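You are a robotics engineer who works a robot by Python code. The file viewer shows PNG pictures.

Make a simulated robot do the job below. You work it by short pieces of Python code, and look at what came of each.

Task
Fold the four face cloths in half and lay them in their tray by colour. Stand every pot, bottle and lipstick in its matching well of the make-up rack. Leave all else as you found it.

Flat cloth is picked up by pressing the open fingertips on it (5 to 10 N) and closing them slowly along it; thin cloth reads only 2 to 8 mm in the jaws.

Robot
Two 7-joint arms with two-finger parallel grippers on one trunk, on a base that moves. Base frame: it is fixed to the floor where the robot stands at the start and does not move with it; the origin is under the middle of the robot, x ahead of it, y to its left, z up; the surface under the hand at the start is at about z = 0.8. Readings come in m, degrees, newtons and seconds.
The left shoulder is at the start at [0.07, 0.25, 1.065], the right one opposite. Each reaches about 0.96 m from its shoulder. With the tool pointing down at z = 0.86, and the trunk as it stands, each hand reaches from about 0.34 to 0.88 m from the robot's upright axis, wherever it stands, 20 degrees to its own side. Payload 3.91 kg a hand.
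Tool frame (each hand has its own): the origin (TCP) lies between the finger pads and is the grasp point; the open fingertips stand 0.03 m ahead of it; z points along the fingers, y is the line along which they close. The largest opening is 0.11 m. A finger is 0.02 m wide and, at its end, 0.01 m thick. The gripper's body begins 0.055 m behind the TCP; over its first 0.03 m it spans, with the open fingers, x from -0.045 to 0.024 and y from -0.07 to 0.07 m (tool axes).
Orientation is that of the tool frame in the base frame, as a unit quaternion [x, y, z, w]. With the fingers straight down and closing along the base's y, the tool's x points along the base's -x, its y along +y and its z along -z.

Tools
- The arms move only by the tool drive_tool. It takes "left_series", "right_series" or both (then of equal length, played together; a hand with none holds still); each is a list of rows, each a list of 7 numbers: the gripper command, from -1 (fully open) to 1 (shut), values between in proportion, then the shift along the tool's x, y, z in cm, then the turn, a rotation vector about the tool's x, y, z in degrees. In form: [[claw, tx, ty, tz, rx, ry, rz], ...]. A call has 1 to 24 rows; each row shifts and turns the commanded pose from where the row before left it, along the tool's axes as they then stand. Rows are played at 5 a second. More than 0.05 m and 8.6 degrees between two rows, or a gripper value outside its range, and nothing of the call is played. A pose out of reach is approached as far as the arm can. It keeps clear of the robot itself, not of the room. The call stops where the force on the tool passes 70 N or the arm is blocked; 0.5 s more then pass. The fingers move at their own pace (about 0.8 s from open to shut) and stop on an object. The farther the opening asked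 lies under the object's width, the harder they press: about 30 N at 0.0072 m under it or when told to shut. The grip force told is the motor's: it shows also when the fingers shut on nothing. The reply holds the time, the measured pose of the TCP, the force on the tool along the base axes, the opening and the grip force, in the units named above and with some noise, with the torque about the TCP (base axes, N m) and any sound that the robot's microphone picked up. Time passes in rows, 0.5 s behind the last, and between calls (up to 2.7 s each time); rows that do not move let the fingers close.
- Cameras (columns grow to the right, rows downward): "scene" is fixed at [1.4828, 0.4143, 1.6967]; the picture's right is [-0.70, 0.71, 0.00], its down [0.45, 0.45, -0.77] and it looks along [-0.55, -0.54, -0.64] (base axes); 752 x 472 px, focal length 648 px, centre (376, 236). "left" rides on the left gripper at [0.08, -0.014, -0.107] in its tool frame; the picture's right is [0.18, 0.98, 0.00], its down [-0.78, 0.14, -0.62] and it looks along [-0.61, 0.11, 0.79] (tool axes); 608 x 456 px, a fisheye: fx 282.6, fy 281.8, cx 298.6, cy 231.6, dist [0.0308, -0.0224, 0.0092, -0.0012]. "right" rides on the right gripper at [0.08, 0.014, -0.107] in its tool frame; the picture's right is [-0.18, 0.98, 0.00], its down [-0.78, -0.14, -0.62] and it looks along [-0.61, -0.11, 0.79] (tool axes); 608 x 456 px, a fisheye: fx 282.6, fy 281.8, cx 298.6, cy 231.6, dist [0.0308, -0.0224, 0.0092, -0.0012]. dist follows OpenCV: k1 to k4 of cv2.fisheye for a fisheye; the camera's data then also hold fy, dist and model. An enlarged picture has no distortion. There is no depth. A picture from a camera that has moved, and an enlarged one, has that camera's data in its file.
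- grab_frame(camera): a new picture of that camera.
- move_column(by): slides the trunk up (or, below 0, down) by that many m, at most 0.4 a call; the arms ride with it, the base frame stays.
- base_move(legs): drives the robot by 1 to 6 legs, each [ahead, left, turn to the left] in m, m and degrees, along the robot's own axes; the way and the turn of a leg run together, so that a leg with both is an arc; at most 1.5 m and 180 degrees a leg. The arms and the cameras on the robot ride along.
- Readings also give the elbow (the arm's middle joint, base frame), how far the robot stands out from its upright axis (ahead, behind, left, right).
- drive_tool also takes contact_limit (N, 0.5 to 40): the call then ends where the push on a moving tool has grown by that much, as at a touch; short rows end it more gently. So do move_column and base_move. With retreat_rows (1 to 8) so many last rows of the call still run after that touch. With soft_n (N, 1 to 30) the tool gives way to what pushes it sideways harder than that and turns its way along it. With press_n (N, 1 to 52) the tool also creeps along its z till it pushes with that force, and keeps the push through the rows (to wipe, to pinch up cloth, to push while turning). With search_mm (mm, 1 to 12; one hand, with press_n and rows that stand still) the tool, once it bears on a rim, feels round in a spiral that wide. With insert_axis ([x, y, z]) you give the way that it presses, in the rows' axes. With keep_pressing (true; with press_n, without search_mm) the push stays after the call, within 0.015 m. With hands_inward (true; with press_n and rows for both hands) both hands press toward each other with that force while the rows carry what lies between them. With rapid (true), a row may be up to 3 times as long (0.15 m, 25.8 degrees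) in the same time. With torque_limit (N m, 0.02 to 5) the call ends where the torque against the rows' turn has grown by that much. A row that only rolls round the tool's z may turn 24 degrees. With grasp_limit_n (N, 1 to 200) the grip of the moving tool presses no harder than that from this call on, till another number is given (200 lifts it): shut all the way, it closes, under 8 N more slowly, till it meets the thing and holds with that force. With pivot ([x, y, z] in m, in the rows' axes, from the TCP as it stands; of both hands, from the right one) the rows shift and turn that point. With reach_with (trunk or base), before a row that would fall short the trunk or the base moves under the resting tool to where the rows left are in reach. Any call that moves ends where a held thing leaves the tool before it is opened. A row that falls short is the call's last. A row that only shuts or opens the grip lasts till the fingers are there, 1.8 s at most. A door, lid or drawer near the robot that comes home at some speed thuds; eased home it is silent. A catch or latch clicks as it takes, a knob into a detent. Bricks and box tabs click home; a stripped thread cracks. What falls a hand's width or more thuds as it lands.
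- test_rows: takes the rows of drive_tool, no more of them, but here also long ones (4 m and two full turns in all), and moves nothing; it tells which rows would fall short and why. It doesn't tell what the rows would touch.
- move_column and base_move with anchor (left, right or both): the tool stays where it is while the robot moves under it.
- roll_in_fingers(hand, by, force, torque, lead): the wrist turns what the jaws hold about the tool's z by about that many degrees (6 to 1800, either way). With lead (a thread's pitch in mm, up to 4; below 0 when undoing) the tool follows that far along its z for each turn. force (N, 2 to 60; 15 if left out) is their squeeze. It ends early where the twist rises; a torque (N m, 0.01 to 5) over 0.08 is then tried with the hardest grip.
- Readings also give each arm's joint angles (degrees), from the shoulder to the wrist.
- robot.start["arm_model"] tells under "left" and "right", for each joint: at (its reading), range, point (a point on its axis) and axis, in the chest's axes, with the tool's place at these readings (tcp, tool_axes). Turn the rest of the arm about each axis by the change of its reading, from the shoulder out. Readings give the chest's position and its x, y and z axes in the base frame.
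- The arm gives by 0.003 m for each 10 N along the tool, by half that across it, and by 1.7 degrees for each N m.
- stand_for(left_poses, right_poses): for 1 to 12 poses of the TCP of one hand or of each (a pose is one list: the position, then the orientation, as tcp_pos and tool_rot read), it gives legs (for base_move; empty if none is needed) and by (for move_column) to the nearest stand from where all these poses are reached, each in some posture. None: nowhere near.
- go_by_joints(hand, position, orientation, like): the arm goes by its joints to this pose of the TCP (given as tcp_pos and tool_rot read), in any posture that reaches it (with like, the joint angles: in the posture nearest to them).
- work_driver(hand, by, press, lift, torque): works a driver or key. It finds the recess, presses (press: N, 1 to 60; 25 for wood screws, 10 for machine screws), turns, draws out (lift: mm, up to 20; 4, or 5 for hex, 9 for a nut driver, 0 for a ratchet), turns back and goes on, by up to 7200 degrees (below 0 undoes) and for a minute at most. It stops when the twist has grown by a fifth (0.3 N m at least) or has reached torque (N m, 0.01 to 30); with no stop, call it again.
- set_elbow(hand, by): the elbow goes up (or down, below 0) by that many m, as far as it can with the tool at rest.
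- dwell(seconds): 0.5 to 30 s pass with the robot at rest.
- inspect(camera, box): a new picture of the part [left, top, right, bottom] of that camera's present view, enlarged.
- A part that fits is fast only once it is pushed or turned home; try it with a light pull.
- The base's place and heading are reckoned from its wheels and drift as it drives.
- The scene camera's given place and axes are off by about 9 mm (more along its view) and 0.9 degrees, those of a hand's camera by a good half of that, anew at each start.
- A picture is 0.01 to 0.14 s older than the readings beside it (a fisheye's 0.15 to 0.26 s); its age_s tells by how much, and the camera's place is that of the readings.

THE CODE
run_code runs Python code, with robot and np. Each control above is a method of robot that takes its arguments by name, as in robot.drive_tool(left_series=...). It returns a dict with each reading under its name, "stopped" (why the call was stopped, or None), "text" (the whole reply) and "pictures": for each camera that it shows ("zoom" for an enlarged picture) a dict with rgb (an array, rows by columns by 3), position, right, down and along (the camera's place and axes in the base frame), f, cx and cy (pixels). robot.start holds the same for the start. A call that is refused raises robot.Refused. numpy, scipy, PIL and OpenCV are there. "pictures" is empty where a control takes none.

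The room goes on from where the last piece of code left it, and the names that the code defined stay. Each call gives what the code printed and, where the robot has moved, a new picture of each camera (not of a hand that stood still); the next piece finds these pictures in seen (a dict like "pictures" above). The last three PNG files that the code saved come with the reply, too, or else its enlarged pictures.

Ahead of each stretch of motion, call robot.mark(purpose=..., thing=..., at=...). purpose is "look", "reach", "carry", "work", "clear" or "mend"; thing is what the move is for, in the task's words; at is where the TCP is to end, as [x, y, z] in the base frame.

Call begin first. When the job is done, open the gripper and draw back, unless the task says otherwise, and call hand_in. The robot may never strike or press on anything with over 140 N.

Request:
begin()

```text
The code runs in /workdir/runs/start0.
time_s: 0.0
left_tcp_pos: [0.6355, 0.0615, 1.0754]
left_tool_rot: [-0.001, 1.0, 0.001, -0.001]
left_contact_force: [0.3, 0.3, 1.0]
left_moment: [0.0, 0.02, 0.0]
left_opening: 0.1101
left_grip_force: 0.0
left_joint angles: [95.5, 17.0, -66.8, 77.6, 89.9, -115.3, 61.7]
left_elbow: [0.4561, 0.3459, 1.107]
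right_tcp_pos: [0.4001, -0.4182, 1.0431]
right_tool_rot: [0.0, 1.0, 0.0, -0.001]
right_contact_force: [0.2, -0.4, 0.1]
right_moment: [0.0, 0.02, 0.04]
right_opening: 0.1099
right_grip_force: 0.1
right_joint angles: [87.4, 80.8, -57.1, 123.1, -72.8, 115.2, -134.0]
right_elbow: [0.1488, -0.6404, 1.0742]
trunk travel left (down, up): [-0.5, 0.44]
robot x, y, heading: [0.0007, -0.001, 0.2]
stands out: [0.691, 0.29, 0.432, 0.721]
chest position: [0.0035, -0.0023, 1.0647]
chest axes: [[1.0, 0.0, -0.0036], [0.0, 1.0, 0.0014], [0.0036, -0.0014, 1.0]]
at 0 s; pictures: scene, right, left
```

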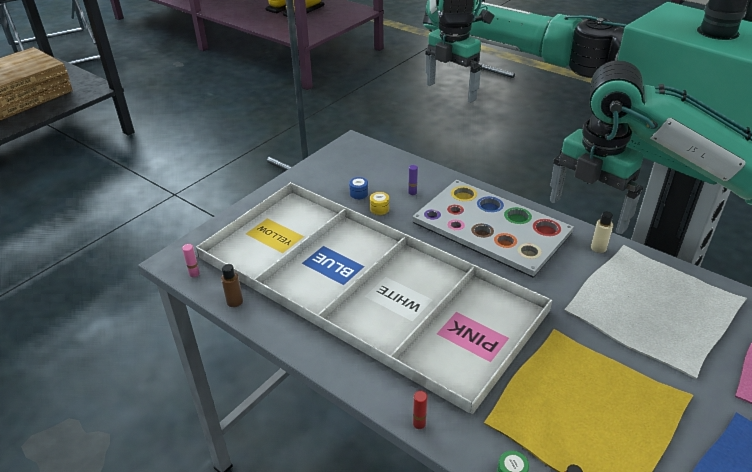

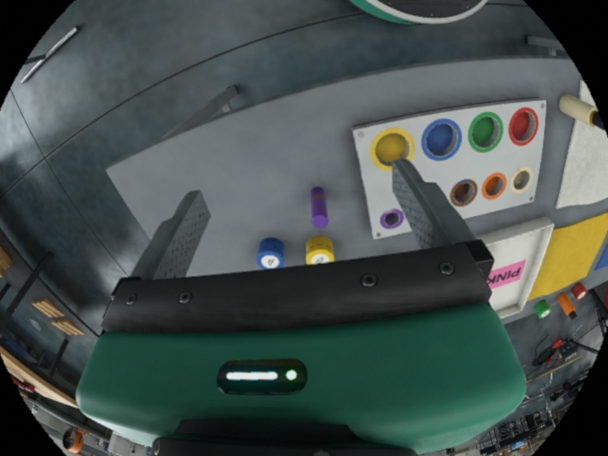

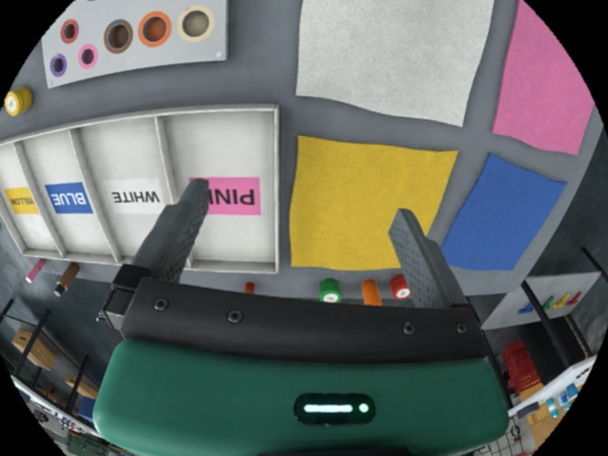

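```python
import json
print(robot.start.keys())
for k,v in robot.start.items():
    if k!='pictures': print(k, v)
for c,p in robot.start['pictures'].items():
    print(c,{k:(v if k!='rgb' else v.shape) for k,v in p.items()})
from PIL import Image
r=robot.inspect(camera='scene',box=[400,160,620,290])
print({k:(v if k!='rgb' else v.shape) for k,v in r['pictures']['zoom'].items()})
r=robot.inspect(camera='scene',box=[160,150,440,330])
r=robot.inspect(camera='scene',box=[400,300,752,472])
```

```text
dict_keys(['stopped', 'text', 'time_s', 'left_tcp_pos', 'left_tool_rot', 'left_contact_force', 'left_moment', 'left_opening', 'left_grip_force', 'left_joint angles', 'left_elbow', 'right_tcp_pos', 'right_tool_rot', 'right_contact_force', 'right_moment', 'right_opening', 'right_grip_force', 'right_joint angles', 'right_elbow', 'trunk travel left (down, up)', 'robot x, y, heading', 'stands out', 'chest position', 'chest axes', 'pictures', 'arm_model'])
stopped None
text time_s: 0.0
left_tcp_pos: [0.6355, 0.0615, 1.0754]
left_tool_rot: [-0.001, 1.0, 0.001, -0.001]
left_contact_force: [0.3, 0.3, 1.0]
left_moment: [0.0, 0.02, 0.0]
left_opening: 0.1101
left_grip_force: 0.0
left_joint angles: [95.5, 17.0, -66.8, 77.6, 89.9, -115.3, 61.7]
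left_elbow: [0.4561, 0.3459, 1.107]
right_tcp_pos: [0.4001, -0.4182, 1.0431]
right_tool_rot: [0.0, 1.0, 0.0, -0.001]
right_contact_force: [0.2, -0.4, 0.1]
right_moment: [0.0, 0.02, 0.04]
right_opening: 0.1099
right_grip_force: 0.1
right_joint angles: [87.4, 80.8, -57.1, 123.1, -72.8, 115.2, -134.0]
right_elbow: [0.1488, -0.6404, 1.0742]
trunk travel left (down, up): [-0.5, 0.44]
robot x, y, heading: [0.0007, -0.001, 0.2]
stands out: [0.691, 0.29, 0.432, 0.721]
chest position: [0.0035, -0.0023, 1.0647]
chest axes: [[1.0, 0.0, -0.0036], [0.0, 1.0, 0.0014], [0.0036, -0.0014, 1.0]]
time_s 0.0
left_tcp_pos [0.6355, 0.0615, 1.0754]
left_tool_rot [-0.001, 1.0, 0.001, -0.001]
left_contact_force [0.3, 0.3, 1.0]
left_moment [0.0, 0.02, 0.0]
left_opening 0.1101
left_grip_force 0.0
left_joint angles [95.5, 17.0, -66.8, 77.6, 89.9, -115.3, 61.7]
left_elbow [0.4561, 0.3459, 1.107]
right_tcp_pos [0.4001, -0.4182, 1.0431]
right_tool_rot [0.0, 1.0, 0.0, -0.001]
right_contact_force [0.2, -0.4, 0.1]
right_moment [0.0, 0.02, 0.04]
right_opening 0.1099
right_grip_force 0.1
right_joint angles [87.4, 80.8, -57.1, 123.1, -72.8, 115.2, -134.0]
right_elbow [0.1488, -0.6404, 1.0742]
trunk travel left (down, up) [-0.5, 0.44]
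robot x, y, heading [0.0007, -0.001, 0.2]
stands out [0.691, 0.29, 0.432, 0.721]
chest position [0.0035, -0.0023, 1.0647]
chest axes [[1.0, 0.0, -0.0036], [0.0, 1.0, 0.0014], [0.0036, -0.0014, 1.0]]
arm_model {'left': {'at': [95.52, 16.95, -66.79, 77.58, 89.87, -115.28, 61.73], 'range': [[-66.0, 170.0], [-23.0, 147.0], [-147.0, 147.0], [2.0, 144.0], [-164.0, 164.0], [-115.0, 115.0], [-172.0, 172.0]], 'point': [[0.0662, 0.1759, 0.0003], [0.0662, 0.2515, 0.0002], [0.1804, 0.2865, 0.0116], [0.4514, 0.3506, 0.0466], [0.5196, 0.2659, 0.0976], [0.627, 0.0659, 0.206], [0.6273, 0.0658, 0.151]], 'axis': [[0.0, -1.0, 0.0014], [-0.0997, 0.0014, 0.995], [-0.9518, -0.2917, -0.095], [0.206, -0.3782, -0.9025], [-0.4268, 0.7952, -0.4307], [-0.8801, -0.4747, -0.0044], [-0.0058, 0.0015, 1.0]], 'slides': [False, False, False, False, False, False, False], 'tcp': [0.6281, 0.0656, 0.016], 'tool_axes': [[-1.0, -0.0012, -0.0058], [-0.0012, 1.0, -0.0015], [0.0058, -0.0015, -1.0]]}, 'right': {'at': [87.36, 80.76, -57.09, 123.06, -72.84, 115.2, -133.98], 'range': [[-66.0, 170.0], [-23.0, 147.0], [-147.0, 147.0], [2.0, 144.0], [-164.0, 164.0], [-115.0, 115.0], [-172.0, 172.0]], 'point': [[0.0662, -0.1729, 0.0008], [0.0662, -0.2485, 0.0009], [0.0854, -0.3669, 0.0003], [0.1474, -0.6406, 0.0089], [0.2334, -0.5785, 0.0651], [0.3908, -0.4144, 0.1728], [0.3912, -0.4145, 0.1178]], 'axis': [[0.0, -1.0, 0.0014], [-0.0424, -0.0014, -0.9991], [0.1604, -0.987, -0.0054], [-0.5002, -0.086, 0.8616], [0.6257, 0.652, 0.4283], [-0.7196, 0.6944, -0.006], [0.0063, -0.0021, -1.0]], 'slides': [False, False, False, False, False, False, False], 'tcp': [0.392, -0.4148, -0.0172], 'tool_axes': [[-1.0, -0.0001, -0.0063], [0.0, 1.0, -0.0021], [0.0063, -0.0021, -1.0]]}}
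scene {'position': array([1.4828, 0.4143, 1.6967]), 'right': array([-0.7035,  0.7107,  0.    ]), 'down': array([ 0.4543,  0.4498, -0.769 ]), 'along': array([-0.5465, -0.541 , -0.6393]), 'f': 648.4, 'cx': 376.0, 'cy': 236.0, 'age_s': 0.023, 'rgb': (472, 752, 3)}
right {'position': array([ 0.3181, -0.4023,  1.1502]), 'right': array([0.1786, 0.9839, 0.0012]), 'down': array([ 0.7766, -0.1418,  0.6139]), 'along': array([ 0.6042, -0.1088, -0.7893]), 'f': 282.6, 'cx': 298.6, 'cy': 231.6, 'fy': 281.8, 'dist': array([ 0.0308, -0.0224,  0.0092, -0.0012]), 'model': 'fisheye', 'age_s': 0.22, 'rgb': (456, 608, 3)}
left {'position': array([0.5559, 0.0482, 1.1827]), 'right': array([-0.1797,  0.9837,  0.0025]), 'down': array([0.7769, 0.1404, 0.6138]), 'along': array([ 0.6035,  0.1122, -0.7894]), 'f': 282.6, 'cx': 298.6, 'cy': 231.6, 'fy': 281.8, 'dist': array([ 0.0308, -0.0224,  0.0092, -0.0012]), 'model': 'fisheye', 'age_s': 0.202, 'rgb': (456, 608, 3)}
{'position': array([1.4828, 0.4143, 1.6967]), 'right': array([-0.7035,  0.7107,  0.    ]), 'down': array([ 0.4543,  0.4498, -0.769 ]), 'along': array([-0.5465, -0.541 , -0.6393]), 'f': 2216.4, 'cx': -82.0, 'cy': 273.6, 'age_s': 0.023, 'rgb': (472, 752, 3)}
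at 0 s; pictures: 002_zoom.png, 003_zoom.png, 004_zoom.png
```

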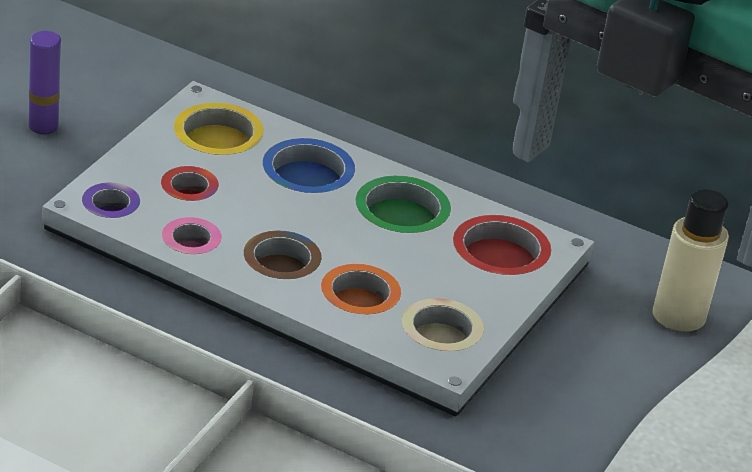

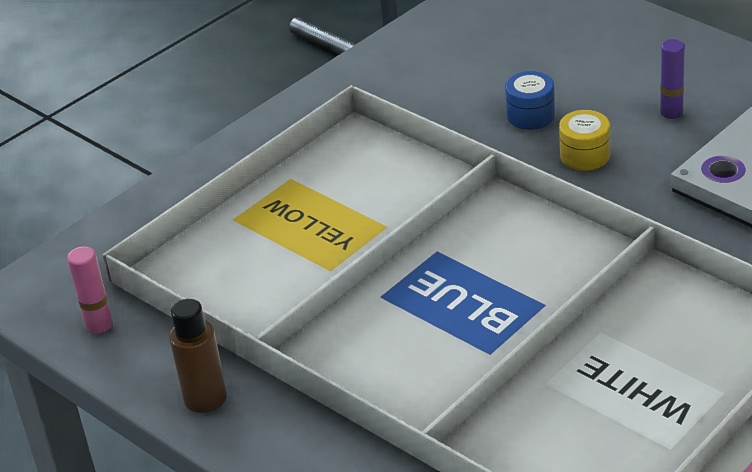

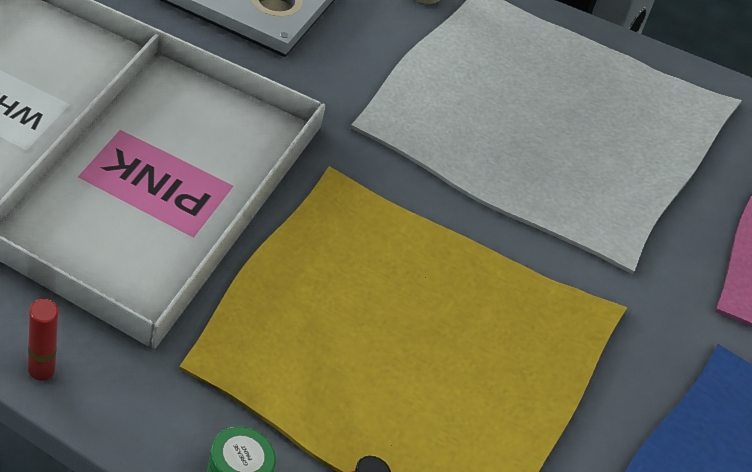

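```python
r=robot.inspect(camera='left',box=[280,220,480,340])
print({k:(v if k!='rgb' else v.shape) for k,v in r['pictures']['zoom'].items()})
r=robot.inspect(camera='left',box=[400,0,608,300])
r=robot.inspect(camera='right',box=[330,70,608,280])
```

```text
{'position': array([0.5559, 0.0482, 1.1827]), 'right': array([-0.1797,  0.9837,  0.0025]), 'down': array([0.7769, 0.1404, 0.6138]), 'along': array([ 0.6035,  0.1122, -0.7894]), 'f': 713.6, 'cx': 49.0, 'cy': 153.2, 'age_s': 0.202, 'rgb': (608, 608, 3)}
at 0 s; pictures: 005_zoom.png, 006_zoom.png, 007_zoom.png
```

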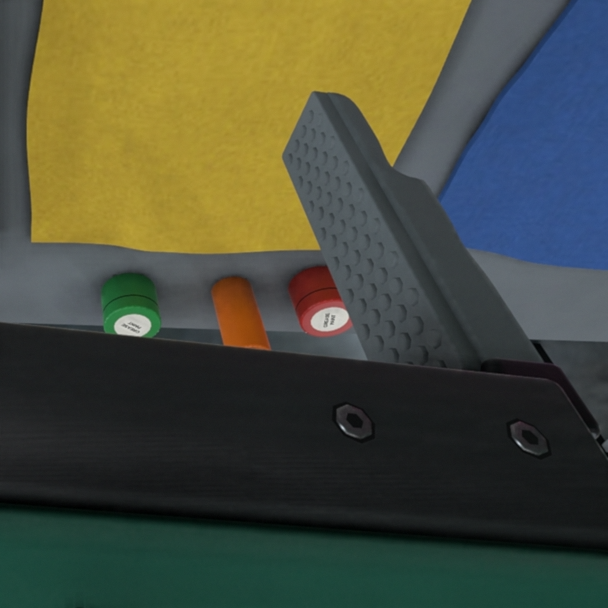

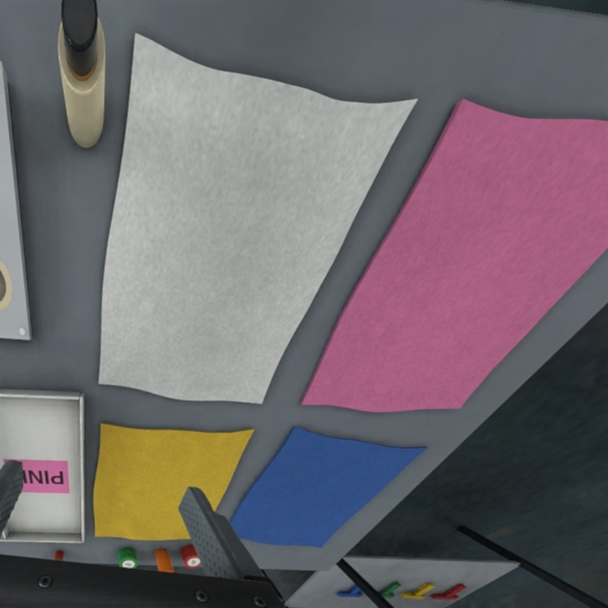

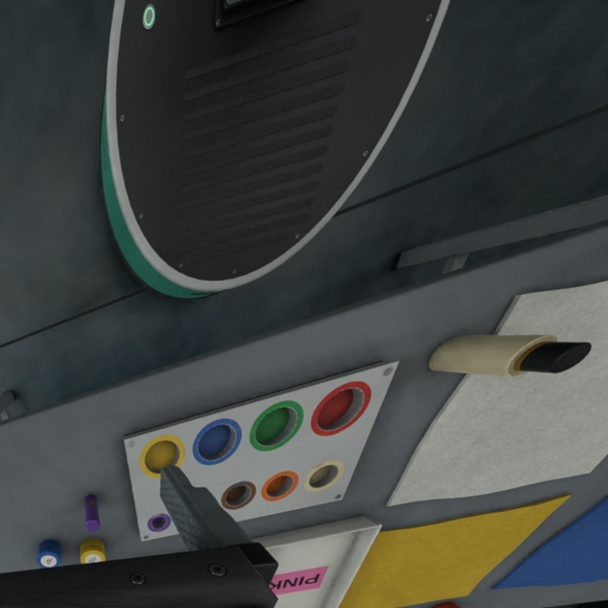

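```python
import cv2
from PIL import Image, ImageDraw
from scipy.spatial.transform import Rotation as Rot
def proj(p,P):
    P=np.asarray(P,float); d=P-p['position']
    x=d@p['right']; y=d@p['down']; z=d@p['along']
    if p.get('model')=='fisheye':
        r=np.hypot(x,y); th=np.arctan2(r,z); k=p['dist']
        td=th*(1+k[0]*th**2+k[1]*th**4+k[2]*th**6+k[3]*th**8)
        s=td/np.maximum(r,1e-9)
        return np.stack([p['cx']+p['f']*x*s,p['cy']+p['fy']*y*s],-1)
    zz=np.where(z>1e-3,z,1e-3)
    return np.stack([p['cx']+p['f']*x/zz,p['cy']+p['f']*y/zz],-1)
def ray(p,uv):
    u,v=uv
    if p.get('model')=='fisheye':
        a=(u-p['cx'])/p['f']; b=(v-p['cy'])/p['fy']; td=np.hypot(a,b); k=p['dist']; th=td
        for i in range(30):
            th=td/(1+k[0]*th**2+k[1]*th**4+k[2]*th**6+k[3]*th**8)
        s=np.sin(th)/max(td,1e-9)
        d=a*s*p['right']+b*s*p['down']+np.cos(th)*p['along']
    else:
        d=(u-p['cx'])/p['f']*p['right']+(v-p['cy'])/p['f']*p['down']+p['along']
    return d/np.linalg.norm(d)
def hit(p,uv,z):
    d=ray(p,uv); return p['position']+d*(z-p['position'][2])/d[2]
def tri(lst):
    A=np.zeros((3,3)); b=np.zeros(3)
    for p,uv in lst:
        d=ray(p,uv); M=np.eye(3)-np.outer(d,d); A+=M; b+=M@p['position']
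    X=np.linalg.solve(A,b)
    return X,[float(np.linalg.norm(np.cross(X-p['position'],ray(p,uv)))) for p,uv in lst]
def ortho(p,z,xr,yr,res=0.001,grid=0.05,name=None):
    # picture: up = +x, left = +y
    xs=np.arange(xr[1],xr[0],-res); ys=np.arange(yr[1],yr[0],-res)
    X,Y=np.meshgrid(xs,ys,indexing='ij')
    uv=proj(p,np.stack([X,Y,np.full_like(X,z)],-1)).astype(np.float32)
    im=cv2.remap(p['rgb'],uv[...,0],uv[...,1],cv2.INTER_CUBIC)
    if name:
        I=Image.fromarray(im); D=ImageDraw.Draw(I,'RGBA')
        if grid:
            for x in np.arange(np.ceil(xr[0]/grid)*grid,xr[1],grid):
                r=(xr[1]-x)/res; D.line([(0,r),(I.width,r)],fill=(0,255,255,70)); D.text((2,r),'%.2f'%x,fill=(255,255,0,255))
            for y in np.arange(np.ceil(yr[0]/grid)*grid,yr[1],grid):
                c=(yr[1]-y)/res; D.line([(c,0),(c,I.height)],fill=(0,255,255,70)); D.text((c,2),'%.2f'%y,fill=(255,255,0,255))
        I.save(name)
    return im
S0=robot.start['pictures']
for c in ['scene','left','right']:
    ortho(S0[c],0.8,(0.2,1.05),(-0.75,0.75),0.001,0.05,'o_%s.png'%c)
```

```text
at 0 s; pictures: o_scene.png, o_left.png, o_right.png
```

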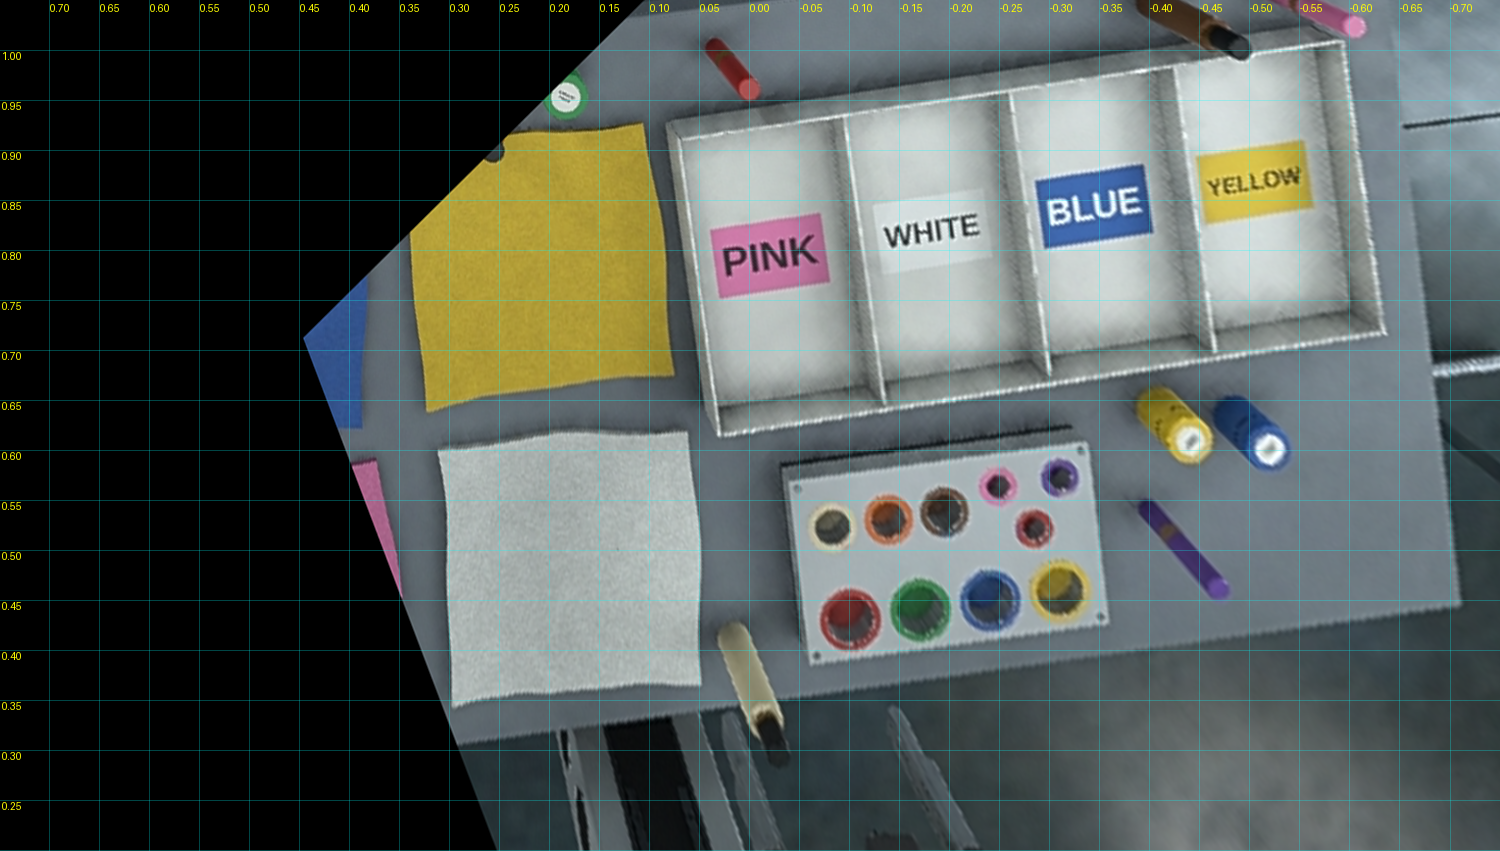

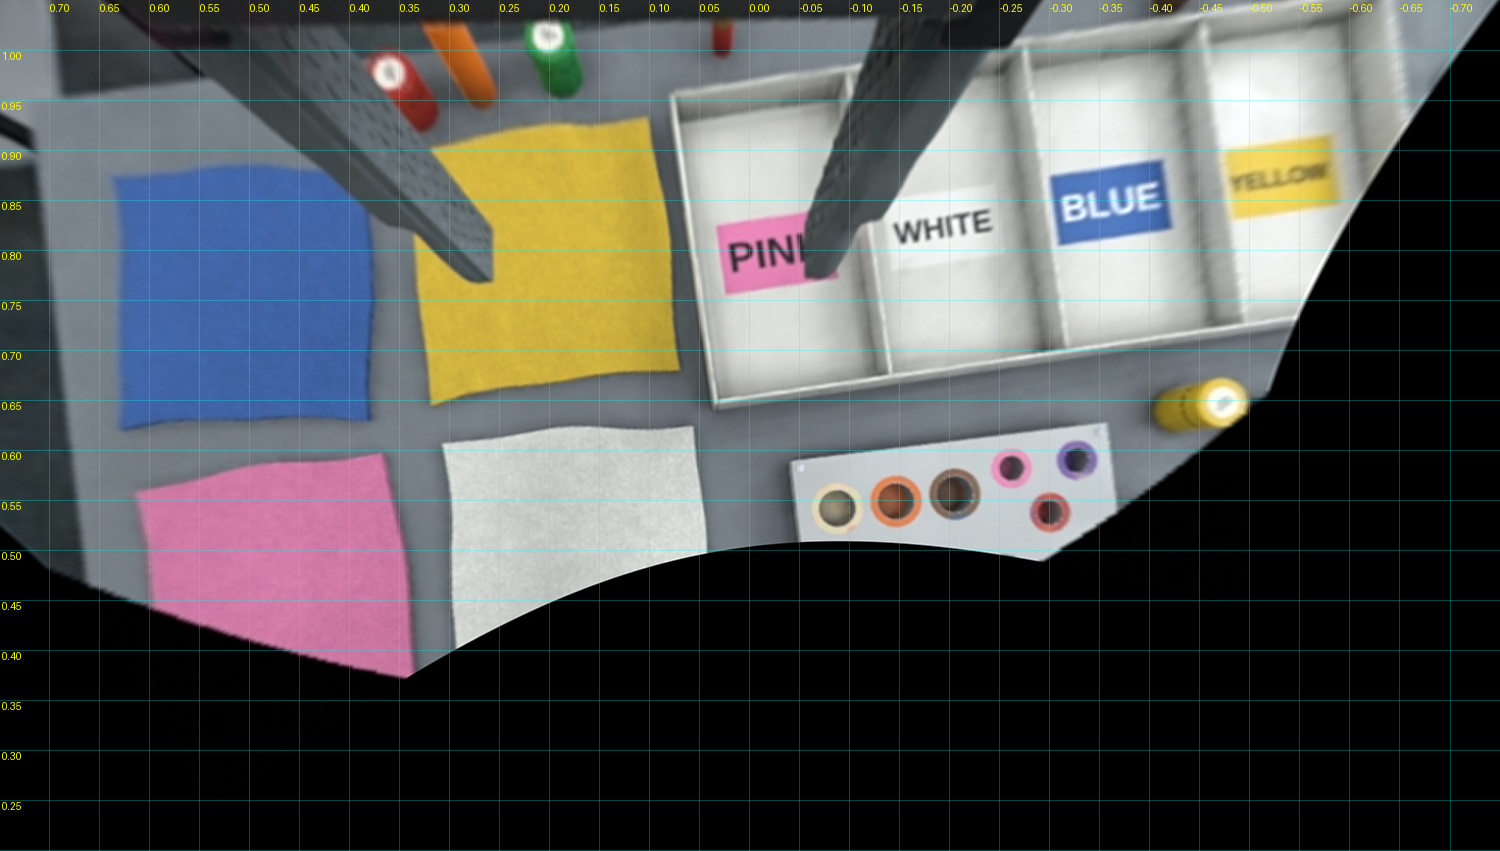

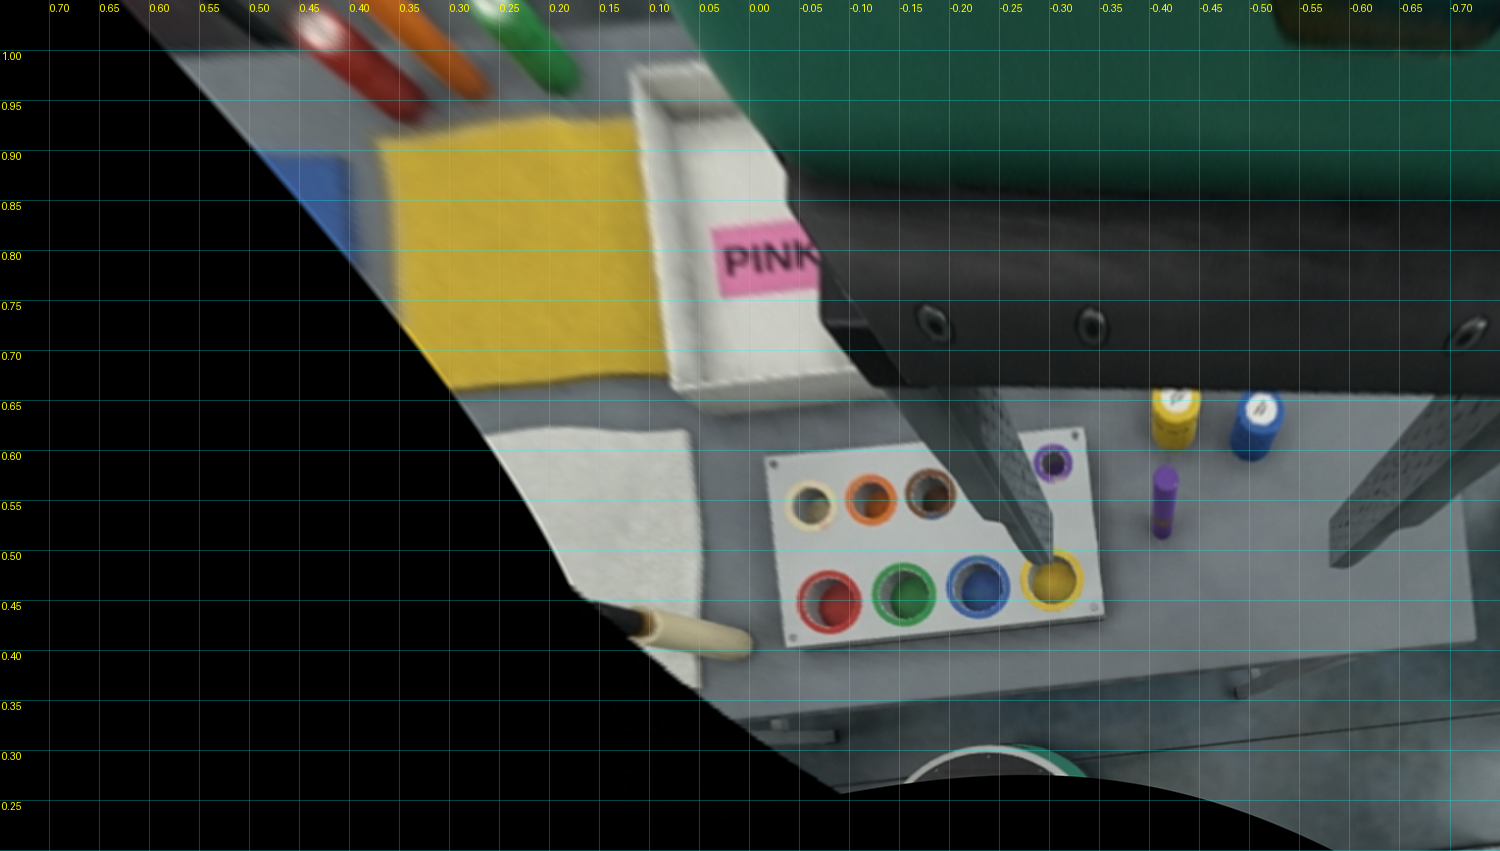

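```python
def zoom(cam,box):
    return robot.inspect(camera=cam,box=[int(b) for b in box])['pictures']['zoom']
z1=zoom('scene',[520,0,752,300])
z2=zoom('right',[150,0,600,150])
z3=zoom('scene',[100,220,420,472])
```

```text
at 0 s; pictures: 008_zoom.png, 009_zoom.png, 010_zoom.png
```

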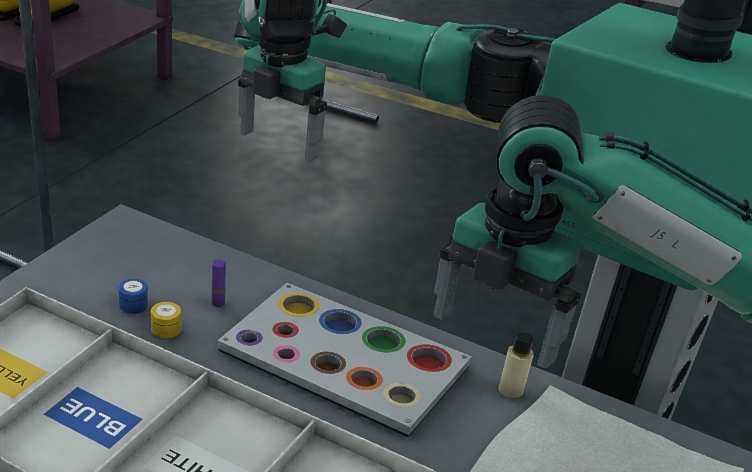

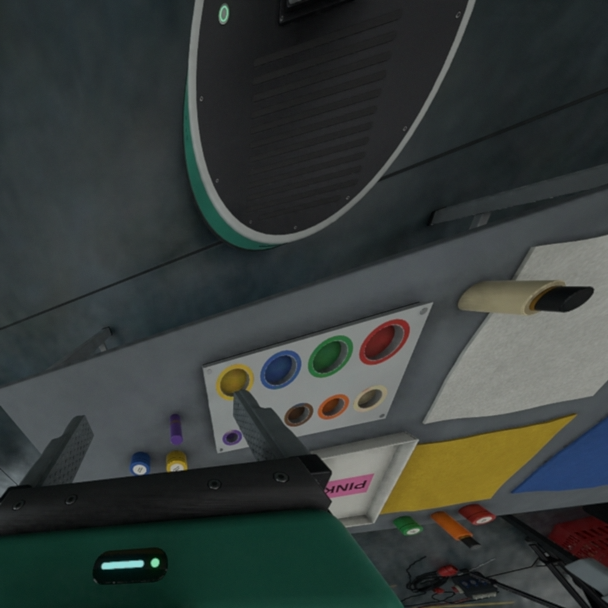

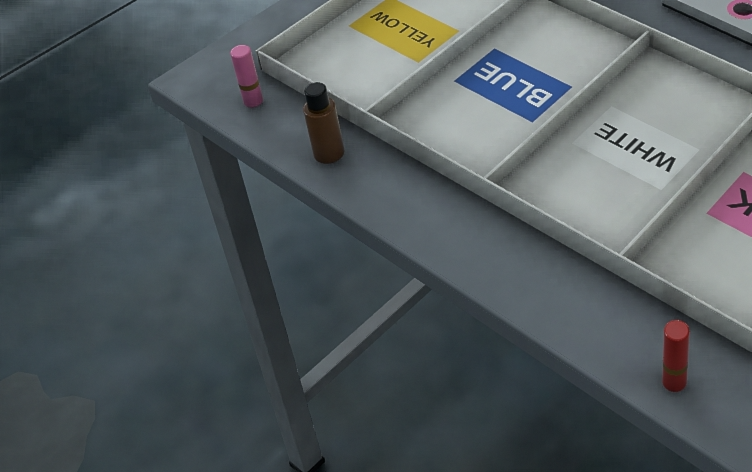

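```python
for uv in [(590,258),(566,370),(675,292),(645,408),(708,305),(668,420)]:
    d=ray(z1,uv); p=z1['position']
    print(uv,[np.round(p+d*(y-p[1])/d[1],3) for y in (-0.1,0.1)])
print(hit(z2,(280,22),0.25),hit(z2,(350,0),0.25),hit(z2,(270,243),0.25),hit(z2,(200,180),0.25),hit(z2,(420,125),0.25))
print(hit(z2,(432,212),0.0),hit(z2,(108,330),0.0))
def zoom_at(cam,P,half,cur=None):
    p=(cur or robot.grab_frame(camera=cam)['pictures'])[cam]
    uv=proj(p,P); H,W=p['rgb'].shape[:2]
    b=[max(0,uv[0]-half),max(0,uv[1]-half*0.75),min(W,uv[0]+half),min(H,uv[1]+half*0.75)]
    return zoom(cam,b)
zs=zoom('scene',[405,170,585,285]); zr=zoom('right',[345,90,555,245]); zl=zoom('left',[35,0,235,100])
ortho(zs,0.82,(0.38,0.64),(-0.38,0.0),0.0004,0.02,'a.png')
ortho(zr,0.82,(0.38,0.64),(-0.38,0.0),0.0004,0.02,'b.png')
ortho(zl,0.82,(0.38,0.64),(-0.38,0.0),0.0004,0.02,'c.png');
```

```text
(590, 258) [array([-0.092, -0.1  ,  0.72 ]), array([0.52, 0.1 , 1.1 ])]
(566, 370) [array([-0.159, -0.1  ,  0.429]), array([0.48 , 0.1  , 0.922])]
(675, 292) [array([-0.732, -0.1  ,  0.326]), array([0.129, 0.1  , 0.859])]
(645, 408) [array([-0.891, -0.1  , -0.135]), array([0.032, 0.1  , 0.577])]
(708, 305) [array([-1.116, -0.1  ,  0.091]), array([-0.105,  0.1  ,  0.715])]
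(668, 420) [array([-1.229, -0.1  , -0.399]), array([-0.174,  0.1  ,  0.416])]
[-0.06880066 -0.07414391  0.25      ] [-0.06636888  0.06350657  0.25      ] [ 0.27774183 -0.04842981  0.25      ] [ 0.11416818 -0.25444099  0.25      ] [0.12453362 0.28955223 0.25      ]
[0.28779198 0.63276335 0.        ] [ 0.44279494 -0.68354362  0.        ]
at 0 s; pictures: a.png, b.png, c.png
```

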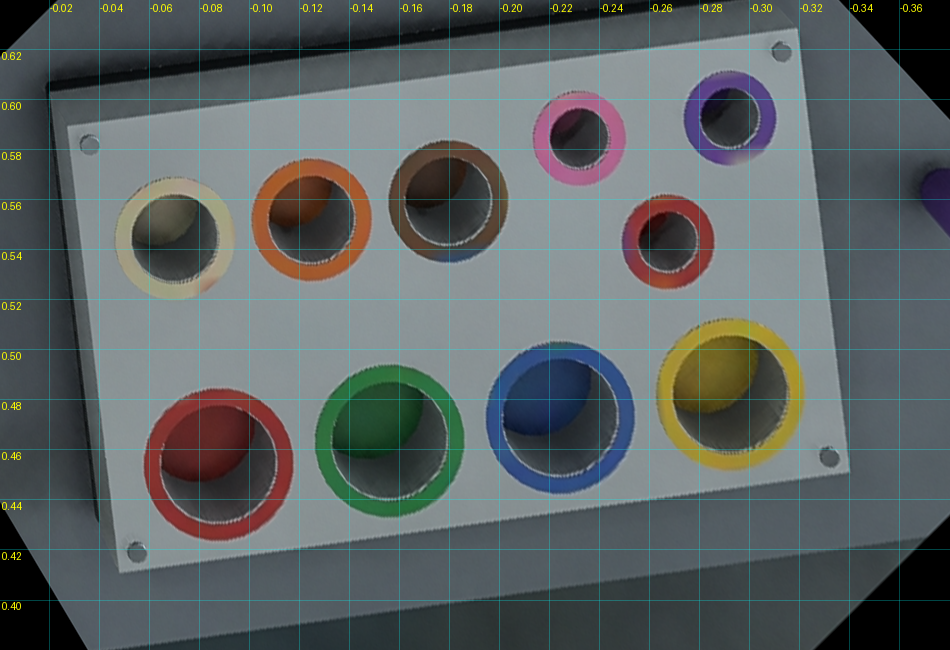

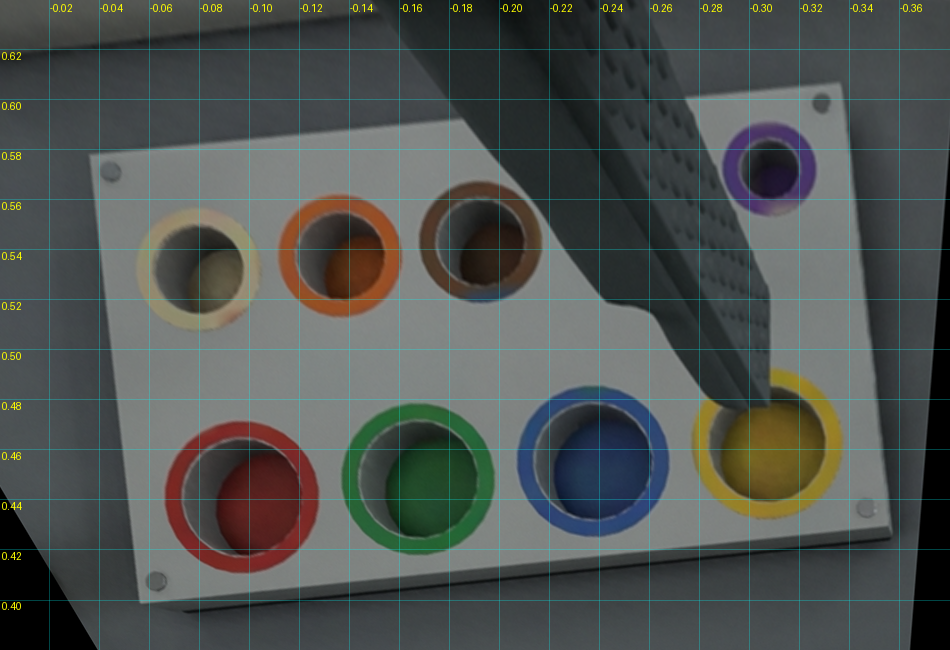

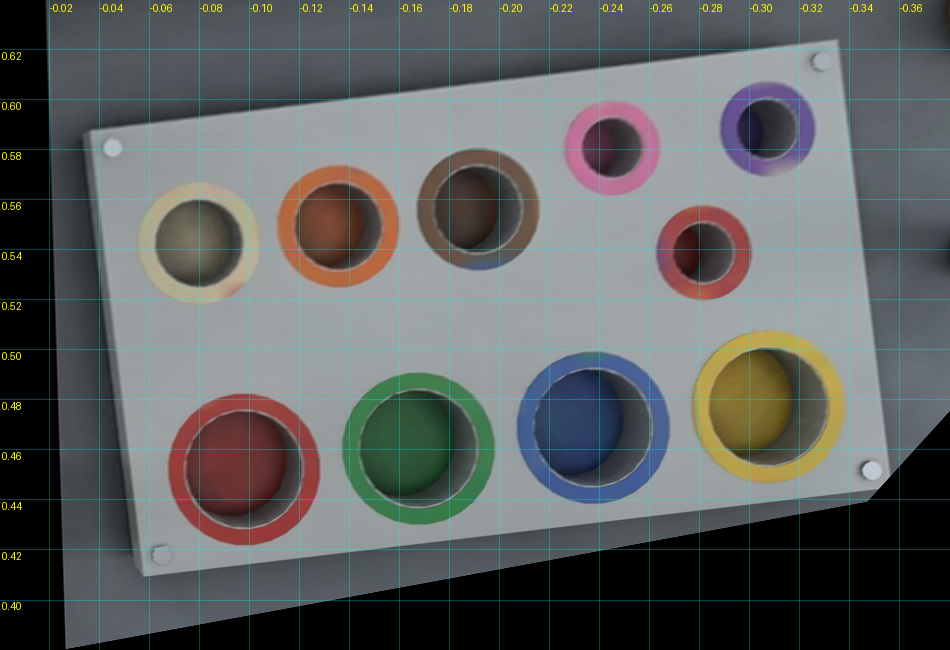

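```python
zl2=zoom('left',[290,0,608,200]); zl3=zoom('left',[280,120,580,300]); zs2=zoom('scene',[470,235,752,472])
ortho(zl2,0.803,(0.28,0.68),(-0.02,0.68),0.0006,0.05,'a.png')
ortho(zl3,0.803,(0.6,1.02),(0.02,0.70),0.0006,0.05,'b.png')
zc=zoom('scene',[560,280,680,365]); Image.fromarray(zc['rgb']).save('c.png')
```

```text
at 0 s; pictures: a.png, b.png, c.png
```

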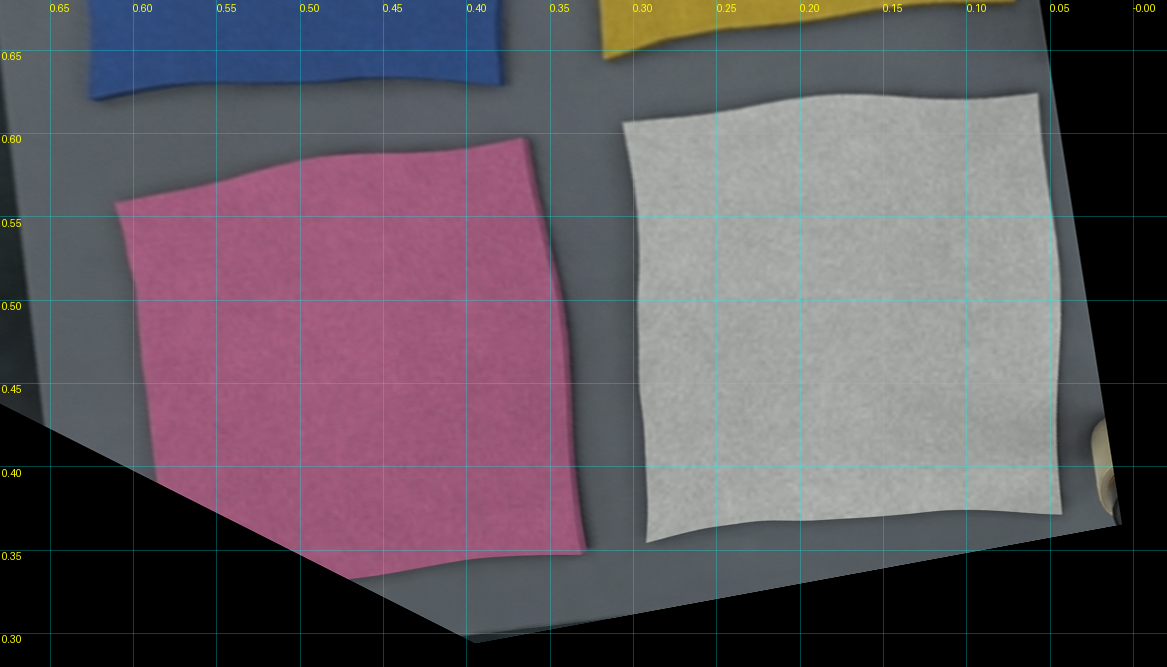

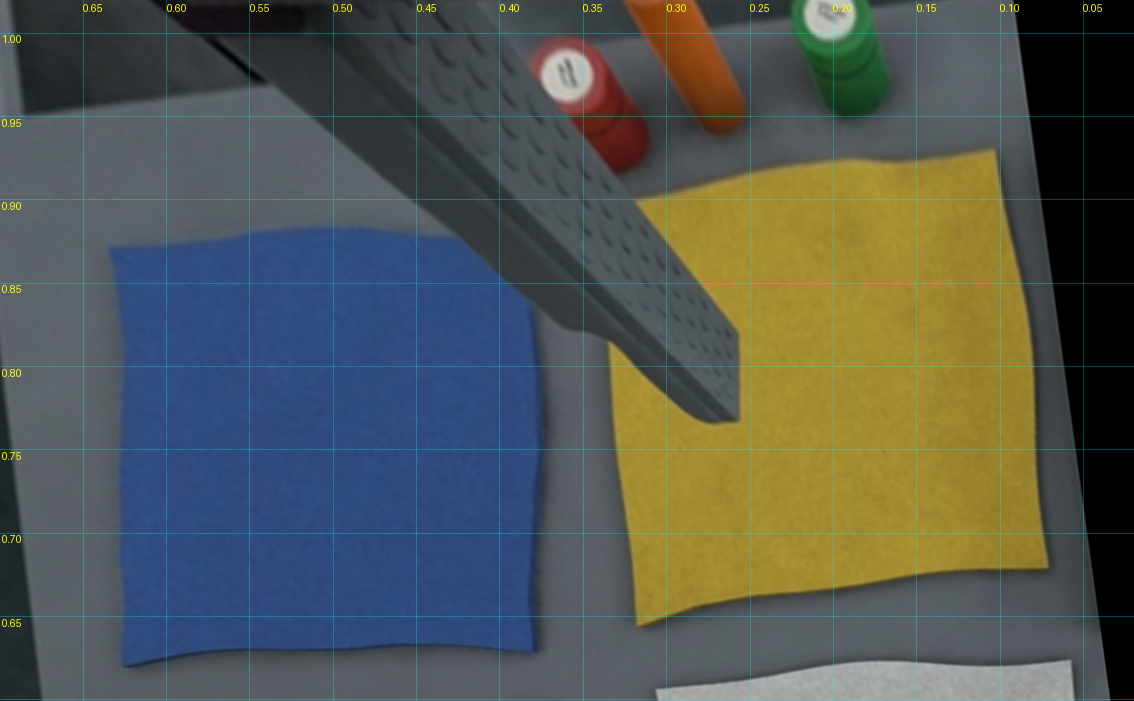

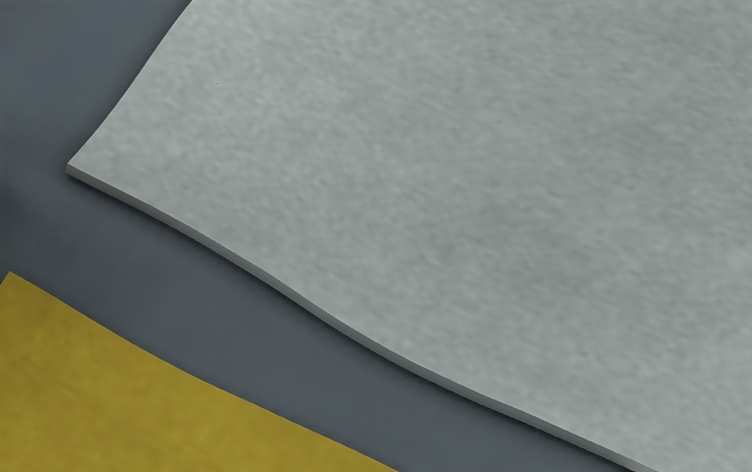

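```python
from scipy.interpolate import PchipInterpolator, CubicSpline
from scipy.spatial.transform import Slerp
RD=Rot.from_quat([0,1,0,0])
def down(yaw,tilt=0,roll=0):
    # yaw about z; tilt>0: fingers lean ahead (along yaw); roll>0: fingers lean to the left
    return Rot.from_euler('z',yaw,degrees=True)*Rot.from_euler('y',-tilt,degrees=True)*Rot.from_euler('x',roll,degrees=True)*RD
def claw(w): return float(np.clip(1-w/0.055,-1,1))
ST=dict(robot.start); CL={'left':-1.0,'right':-1.0}; LOG=[]
def upd(r,quiet=False):
    global ST
    for k,v in r.items():
        if k!='pictures': ST[k]=v
    if not quiet: show(r)
    return r
def show(r):
    print('t',r.get('time_s'),'stopped',r.get('stopped'),'base',r.get('robot x, y, heading'),'chest',r.get('chest position'))
    for h in ('left','right'):
        if h+'_tcp_pos' in r: print(' ',h,r[h+'_tcp_pos'],r[h+'_tool_rot'],'F',r.get(h+'_contact_force'),'open',r.get(h+'_opening'),'grip',r.get(h+'_grip_force'),'elbow',r.get(h+'_elbow'),'q',r.get(h+'_joint angles'))
    known=('time_s','left_','right_','trunk travel','robot x','stands out','chest ')
    ex=[l for l in r.get('text','').split('\n') if not l.startswith(known)]
    if ex: print('  >>',' | '.join(ex))
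def pose(h): return np.array(ST[h+'_tcp_pos'],float),Rot.from_quat(ST[h+'_tool_rot'])
def torows(p0,R0,seq):
    rows=[]
    for p,R,c in seq:
        t=R0.inv().apply(np.asarray(p)-p0)*100; rv=(R0.inv()*R).as_rotvec(degrees=True)
        rows.append([float(np.clip(c,-1,1))]+[float(x) for x in t]+[float(x) for x in rv]); p0,R0=np.asarray(p),R
    return rows
def dense(p0,R0,c0,wps,M=400):
    # wps: (p,R or None,claw or None); smooth curve through them; returns samples, cost
    P=[p0];Rs=[R0];C=[c0]
    for p,R,c in wps:
        P.append(np.asarray(p,float)); Rs.append(R); C.append(c)
    P=np.array(P); d=np.maximum(np.linalg.norm(np.diff(P,axis=0),axis=1),1e-4); s=np.r_[0,np.cumsum(d)]
    ss=np.linspace(0,s[-1],M)
    if len(P)>2: PP=PchipInterpolator(s,P,axis=0)(ss)
    else: PP=P[0]+(P[1]-P[0])*(ss/s[-1])[:,None]
    iR=[i for i,R in enumerate(Rs) if R is not None]; sR=list(s[iR]); RR=[Rs[i] for i in iR]
    if iR[-1]!=len(P)-1: sR.append(s[-1]); RR.append(RR[-1])
    RS=Slerp(sR,Rot.concatenate(RR))(np.clip(ss,0,s[-1]))
    iC=[i for i,c in enumerate(C) if c is not None]; CC=np.interp(ss,s[iC],[C[i] for i in iC])
    return PP,RS,CC
def cost(D,vmax,wmax):
    PP,RS,CC=D
    dp=np.linalg.norm(np.diff(PP,axis=0),axis=1)/vmax; dr=np.degrees((RS[:-1].inv()*RS[1:]).magnitude())/wmax
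    return np.r_[0,np.cumsum(np.maximum(np.maximum(dp,dr),1e-7))]
def profile(n,a=2,b=3):
    w=np.ones(n)
    for i in range(n):
        w[i]=min(1,(i+1)/(a+1),(n-i)/(b+1))
    return w
def nrows(total,a=2,b=3):
    n=1
    while profile(n,a,b).sum()<total: n+=1
    return n
def sample(D,K,n,a=2,b=3):
    w=profile(n,a,b); f=np.cumsum(w)/w.sum()*K[-1]; PP,RS,CC=D; idx=np.arange(len(K))
    t=np.clip(np.interp(f,K,idx),0,len(K)-1); sl=Slerp(idx,RS)
    return [(np.array([np.interp(x,idx,PP[:,j]) for j in range(3)]),sl(x),float(np.interp(x,idx,CC))) for x in t]
def plan(left=None,right=None,vmax=0.046,wmax=8.0,a=2,b=3,n=None):
    W={h:w for h,w in (('left',left),('right',right)) if w}
    D={h:dense(*pose(h),CL[h],w) for h,w in W.items()}; K={h:cost(D[h],vmax,wmax) for h in W}
    n=n or max(nrows(K[h][-1],a,b) for h in W)
    return {h+'_series':torows(*pose(h),sample(D[h],K[h],n,a,b)) for h in W}
def test(P):
    n=len(next(iter(P.values())))
    r=robot.test_rows(**{k:v[:24] for k,v in P.items()}); print(n,'rows:',r['text']); return r
def run(P,quiet=False,**kw):
    n=len(next(iter(P.values())))
    for i in range(0,n,24):
        r=robot.drive_tool(**{k:v[i:i+24] for k,v in P.items()},**kw); upd(r,True)
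        for k,v in P.items(): CL[k.split('_')[0]]=v[i:i+24][-1][0]
        if r['stopped']: break
    if not quiet: show(r)
    return r
def E(a): return np.array([np.cos(np.radians(a)),np.sin(np.radians(a)),0.])
def V(*a): return np.array(a,float)
cw=V(0.489,0.1745,0); aw=3.6; HS=0.097
pf=cw+HS*E(aw); pn=cw-HS*E(aw)
P=plan(left=[(pf+V(0,0,0.96),down(aw),claw(0.06))],right=[(V(0.40,-0.02,1.02),None,None),(pn+V(0,0,0.96),down(aw),claw(0.06))])
test(P)
P2=plan(left=[(pf+V(0,0,0.96),down(aw),claw(0.06)),(pf+V(0,0,0.83),None,None)],right=[(V(0.40,-0.02,1.02),None,None),(pn+V(0,0,0.96),down(aw),claw(0.06)),(pn+V(0,0,0.83),None,None)])
test(P2)
q=lambda p,R:list(p)+list(R.as_quat())
print(robot.stand_for(left_poses=[q(pf+V(0,0,z),down(aw)) for z in (0.83,1.0)],right_poses=[q(pn+V(0,0,z),down(aw)) for z in (0.83,1.0)])['text'])
```

```text
16 rows: every row is in reach
19 rows: every row is in reach
legs: []
by: 0.0
at 0 s; pictures: scene
```

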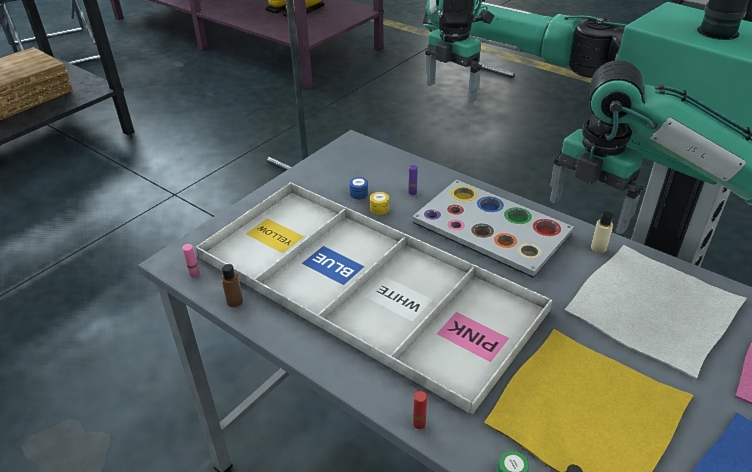

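```python
VIEWS={}
def keep(name,cam,p,stand=0):
    p=dict(p); p['cam']=cam; p['stand']=stand
    if cam!='scene': p['tcp']=pose(cam); p['open']=ST[cam+'_opening']
    VIEWS[name]=p; return p
keep('s_rack','scene',zs); keep('r0_rack','right',zr); keep('l0_rack','left',zl); keep('l0_near','left',zl2); keep('l0_far','left',zl3); keep('s_cloth','scene',zs2)
keep('s_tray1','scene',zoom('scene',[185,175,420,330])); keep('s_tray2','scene',zoom('scene',[310,230,560,420]))
keep('l0_tray','left',zoom('left',[0,95,290,285])); keep('l0_tray2','left',zoom('left',[140,95,300,285])); keep('r0_things','right',zoom('right',[240,170,350,275]))
keep('r0_side','right',zoom('right',[470,60,608,330]))
for c in ('left','right'):
    p,R=pose(c)
    for sg in (-1,1):
        keep('%s0_tip%d'%(c[0],sg),c,zoom_at(c,p+R.apply([0,sg*0.055,0.02]),40,S0))
def tile(ims,name,cols=2,scale=1):
    h=max(i.shape[0] for i in ims); w=max(i.shape[1] for i in ims); rows=(len(ims)+cols-1)//cols
    T=np.zeros((rows*h,cols*w,3),np.uint8)
    for k,i in enumerate(ims): T[k//cols*h:k//cols*h+i.shape[0],k%cols*w:k%cols*w+i.shape[1]]=i
    if scale!=1: T=cv2.resize(T,None,fx=scale,fy=scale,interpolation=cv2.INTER_AREA)
    Image.fromarray(T).save(name)
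def marks(p,pts,col=(255,0,0),im=None,r=3):
    im=p['rgb'].copy() if im is None else im
    for P in pts:
        u,v=proj(p,P); cv2.circle(im,(int(round(u*8)),int(round(v*8))),r*8,col,1,cv2.LINE_AA,3)
    return im
ims=[]
for c in ('left','right'):
    p,R=pose(c)
    for sg in (-1,1):
        ims.append(marks(VIEWS['%s0_tip%d'%(c[0],sg)],[p+R.apply([x,sg*0.055,z]) for x in (-0.01,0.01) for z in (0.03,0,)]))
tile(ims,'a.png')
ims=[]
for nm,uv in dict(pinklip=(191,260),brown=(232,285),redlip=(420,410),pots=(369,195),purple=(413,180),cream=(602,232)).items():
    ims.append(keep('s_'+nm,'scene',zoom('scene',[uv[0]-45,uv[1]-30,uv[0]+45,uv[1]+30]))['rgb'])
tile(ims,'b.png')
```

```text
at 0 s; pictures: a.png, b.png
```

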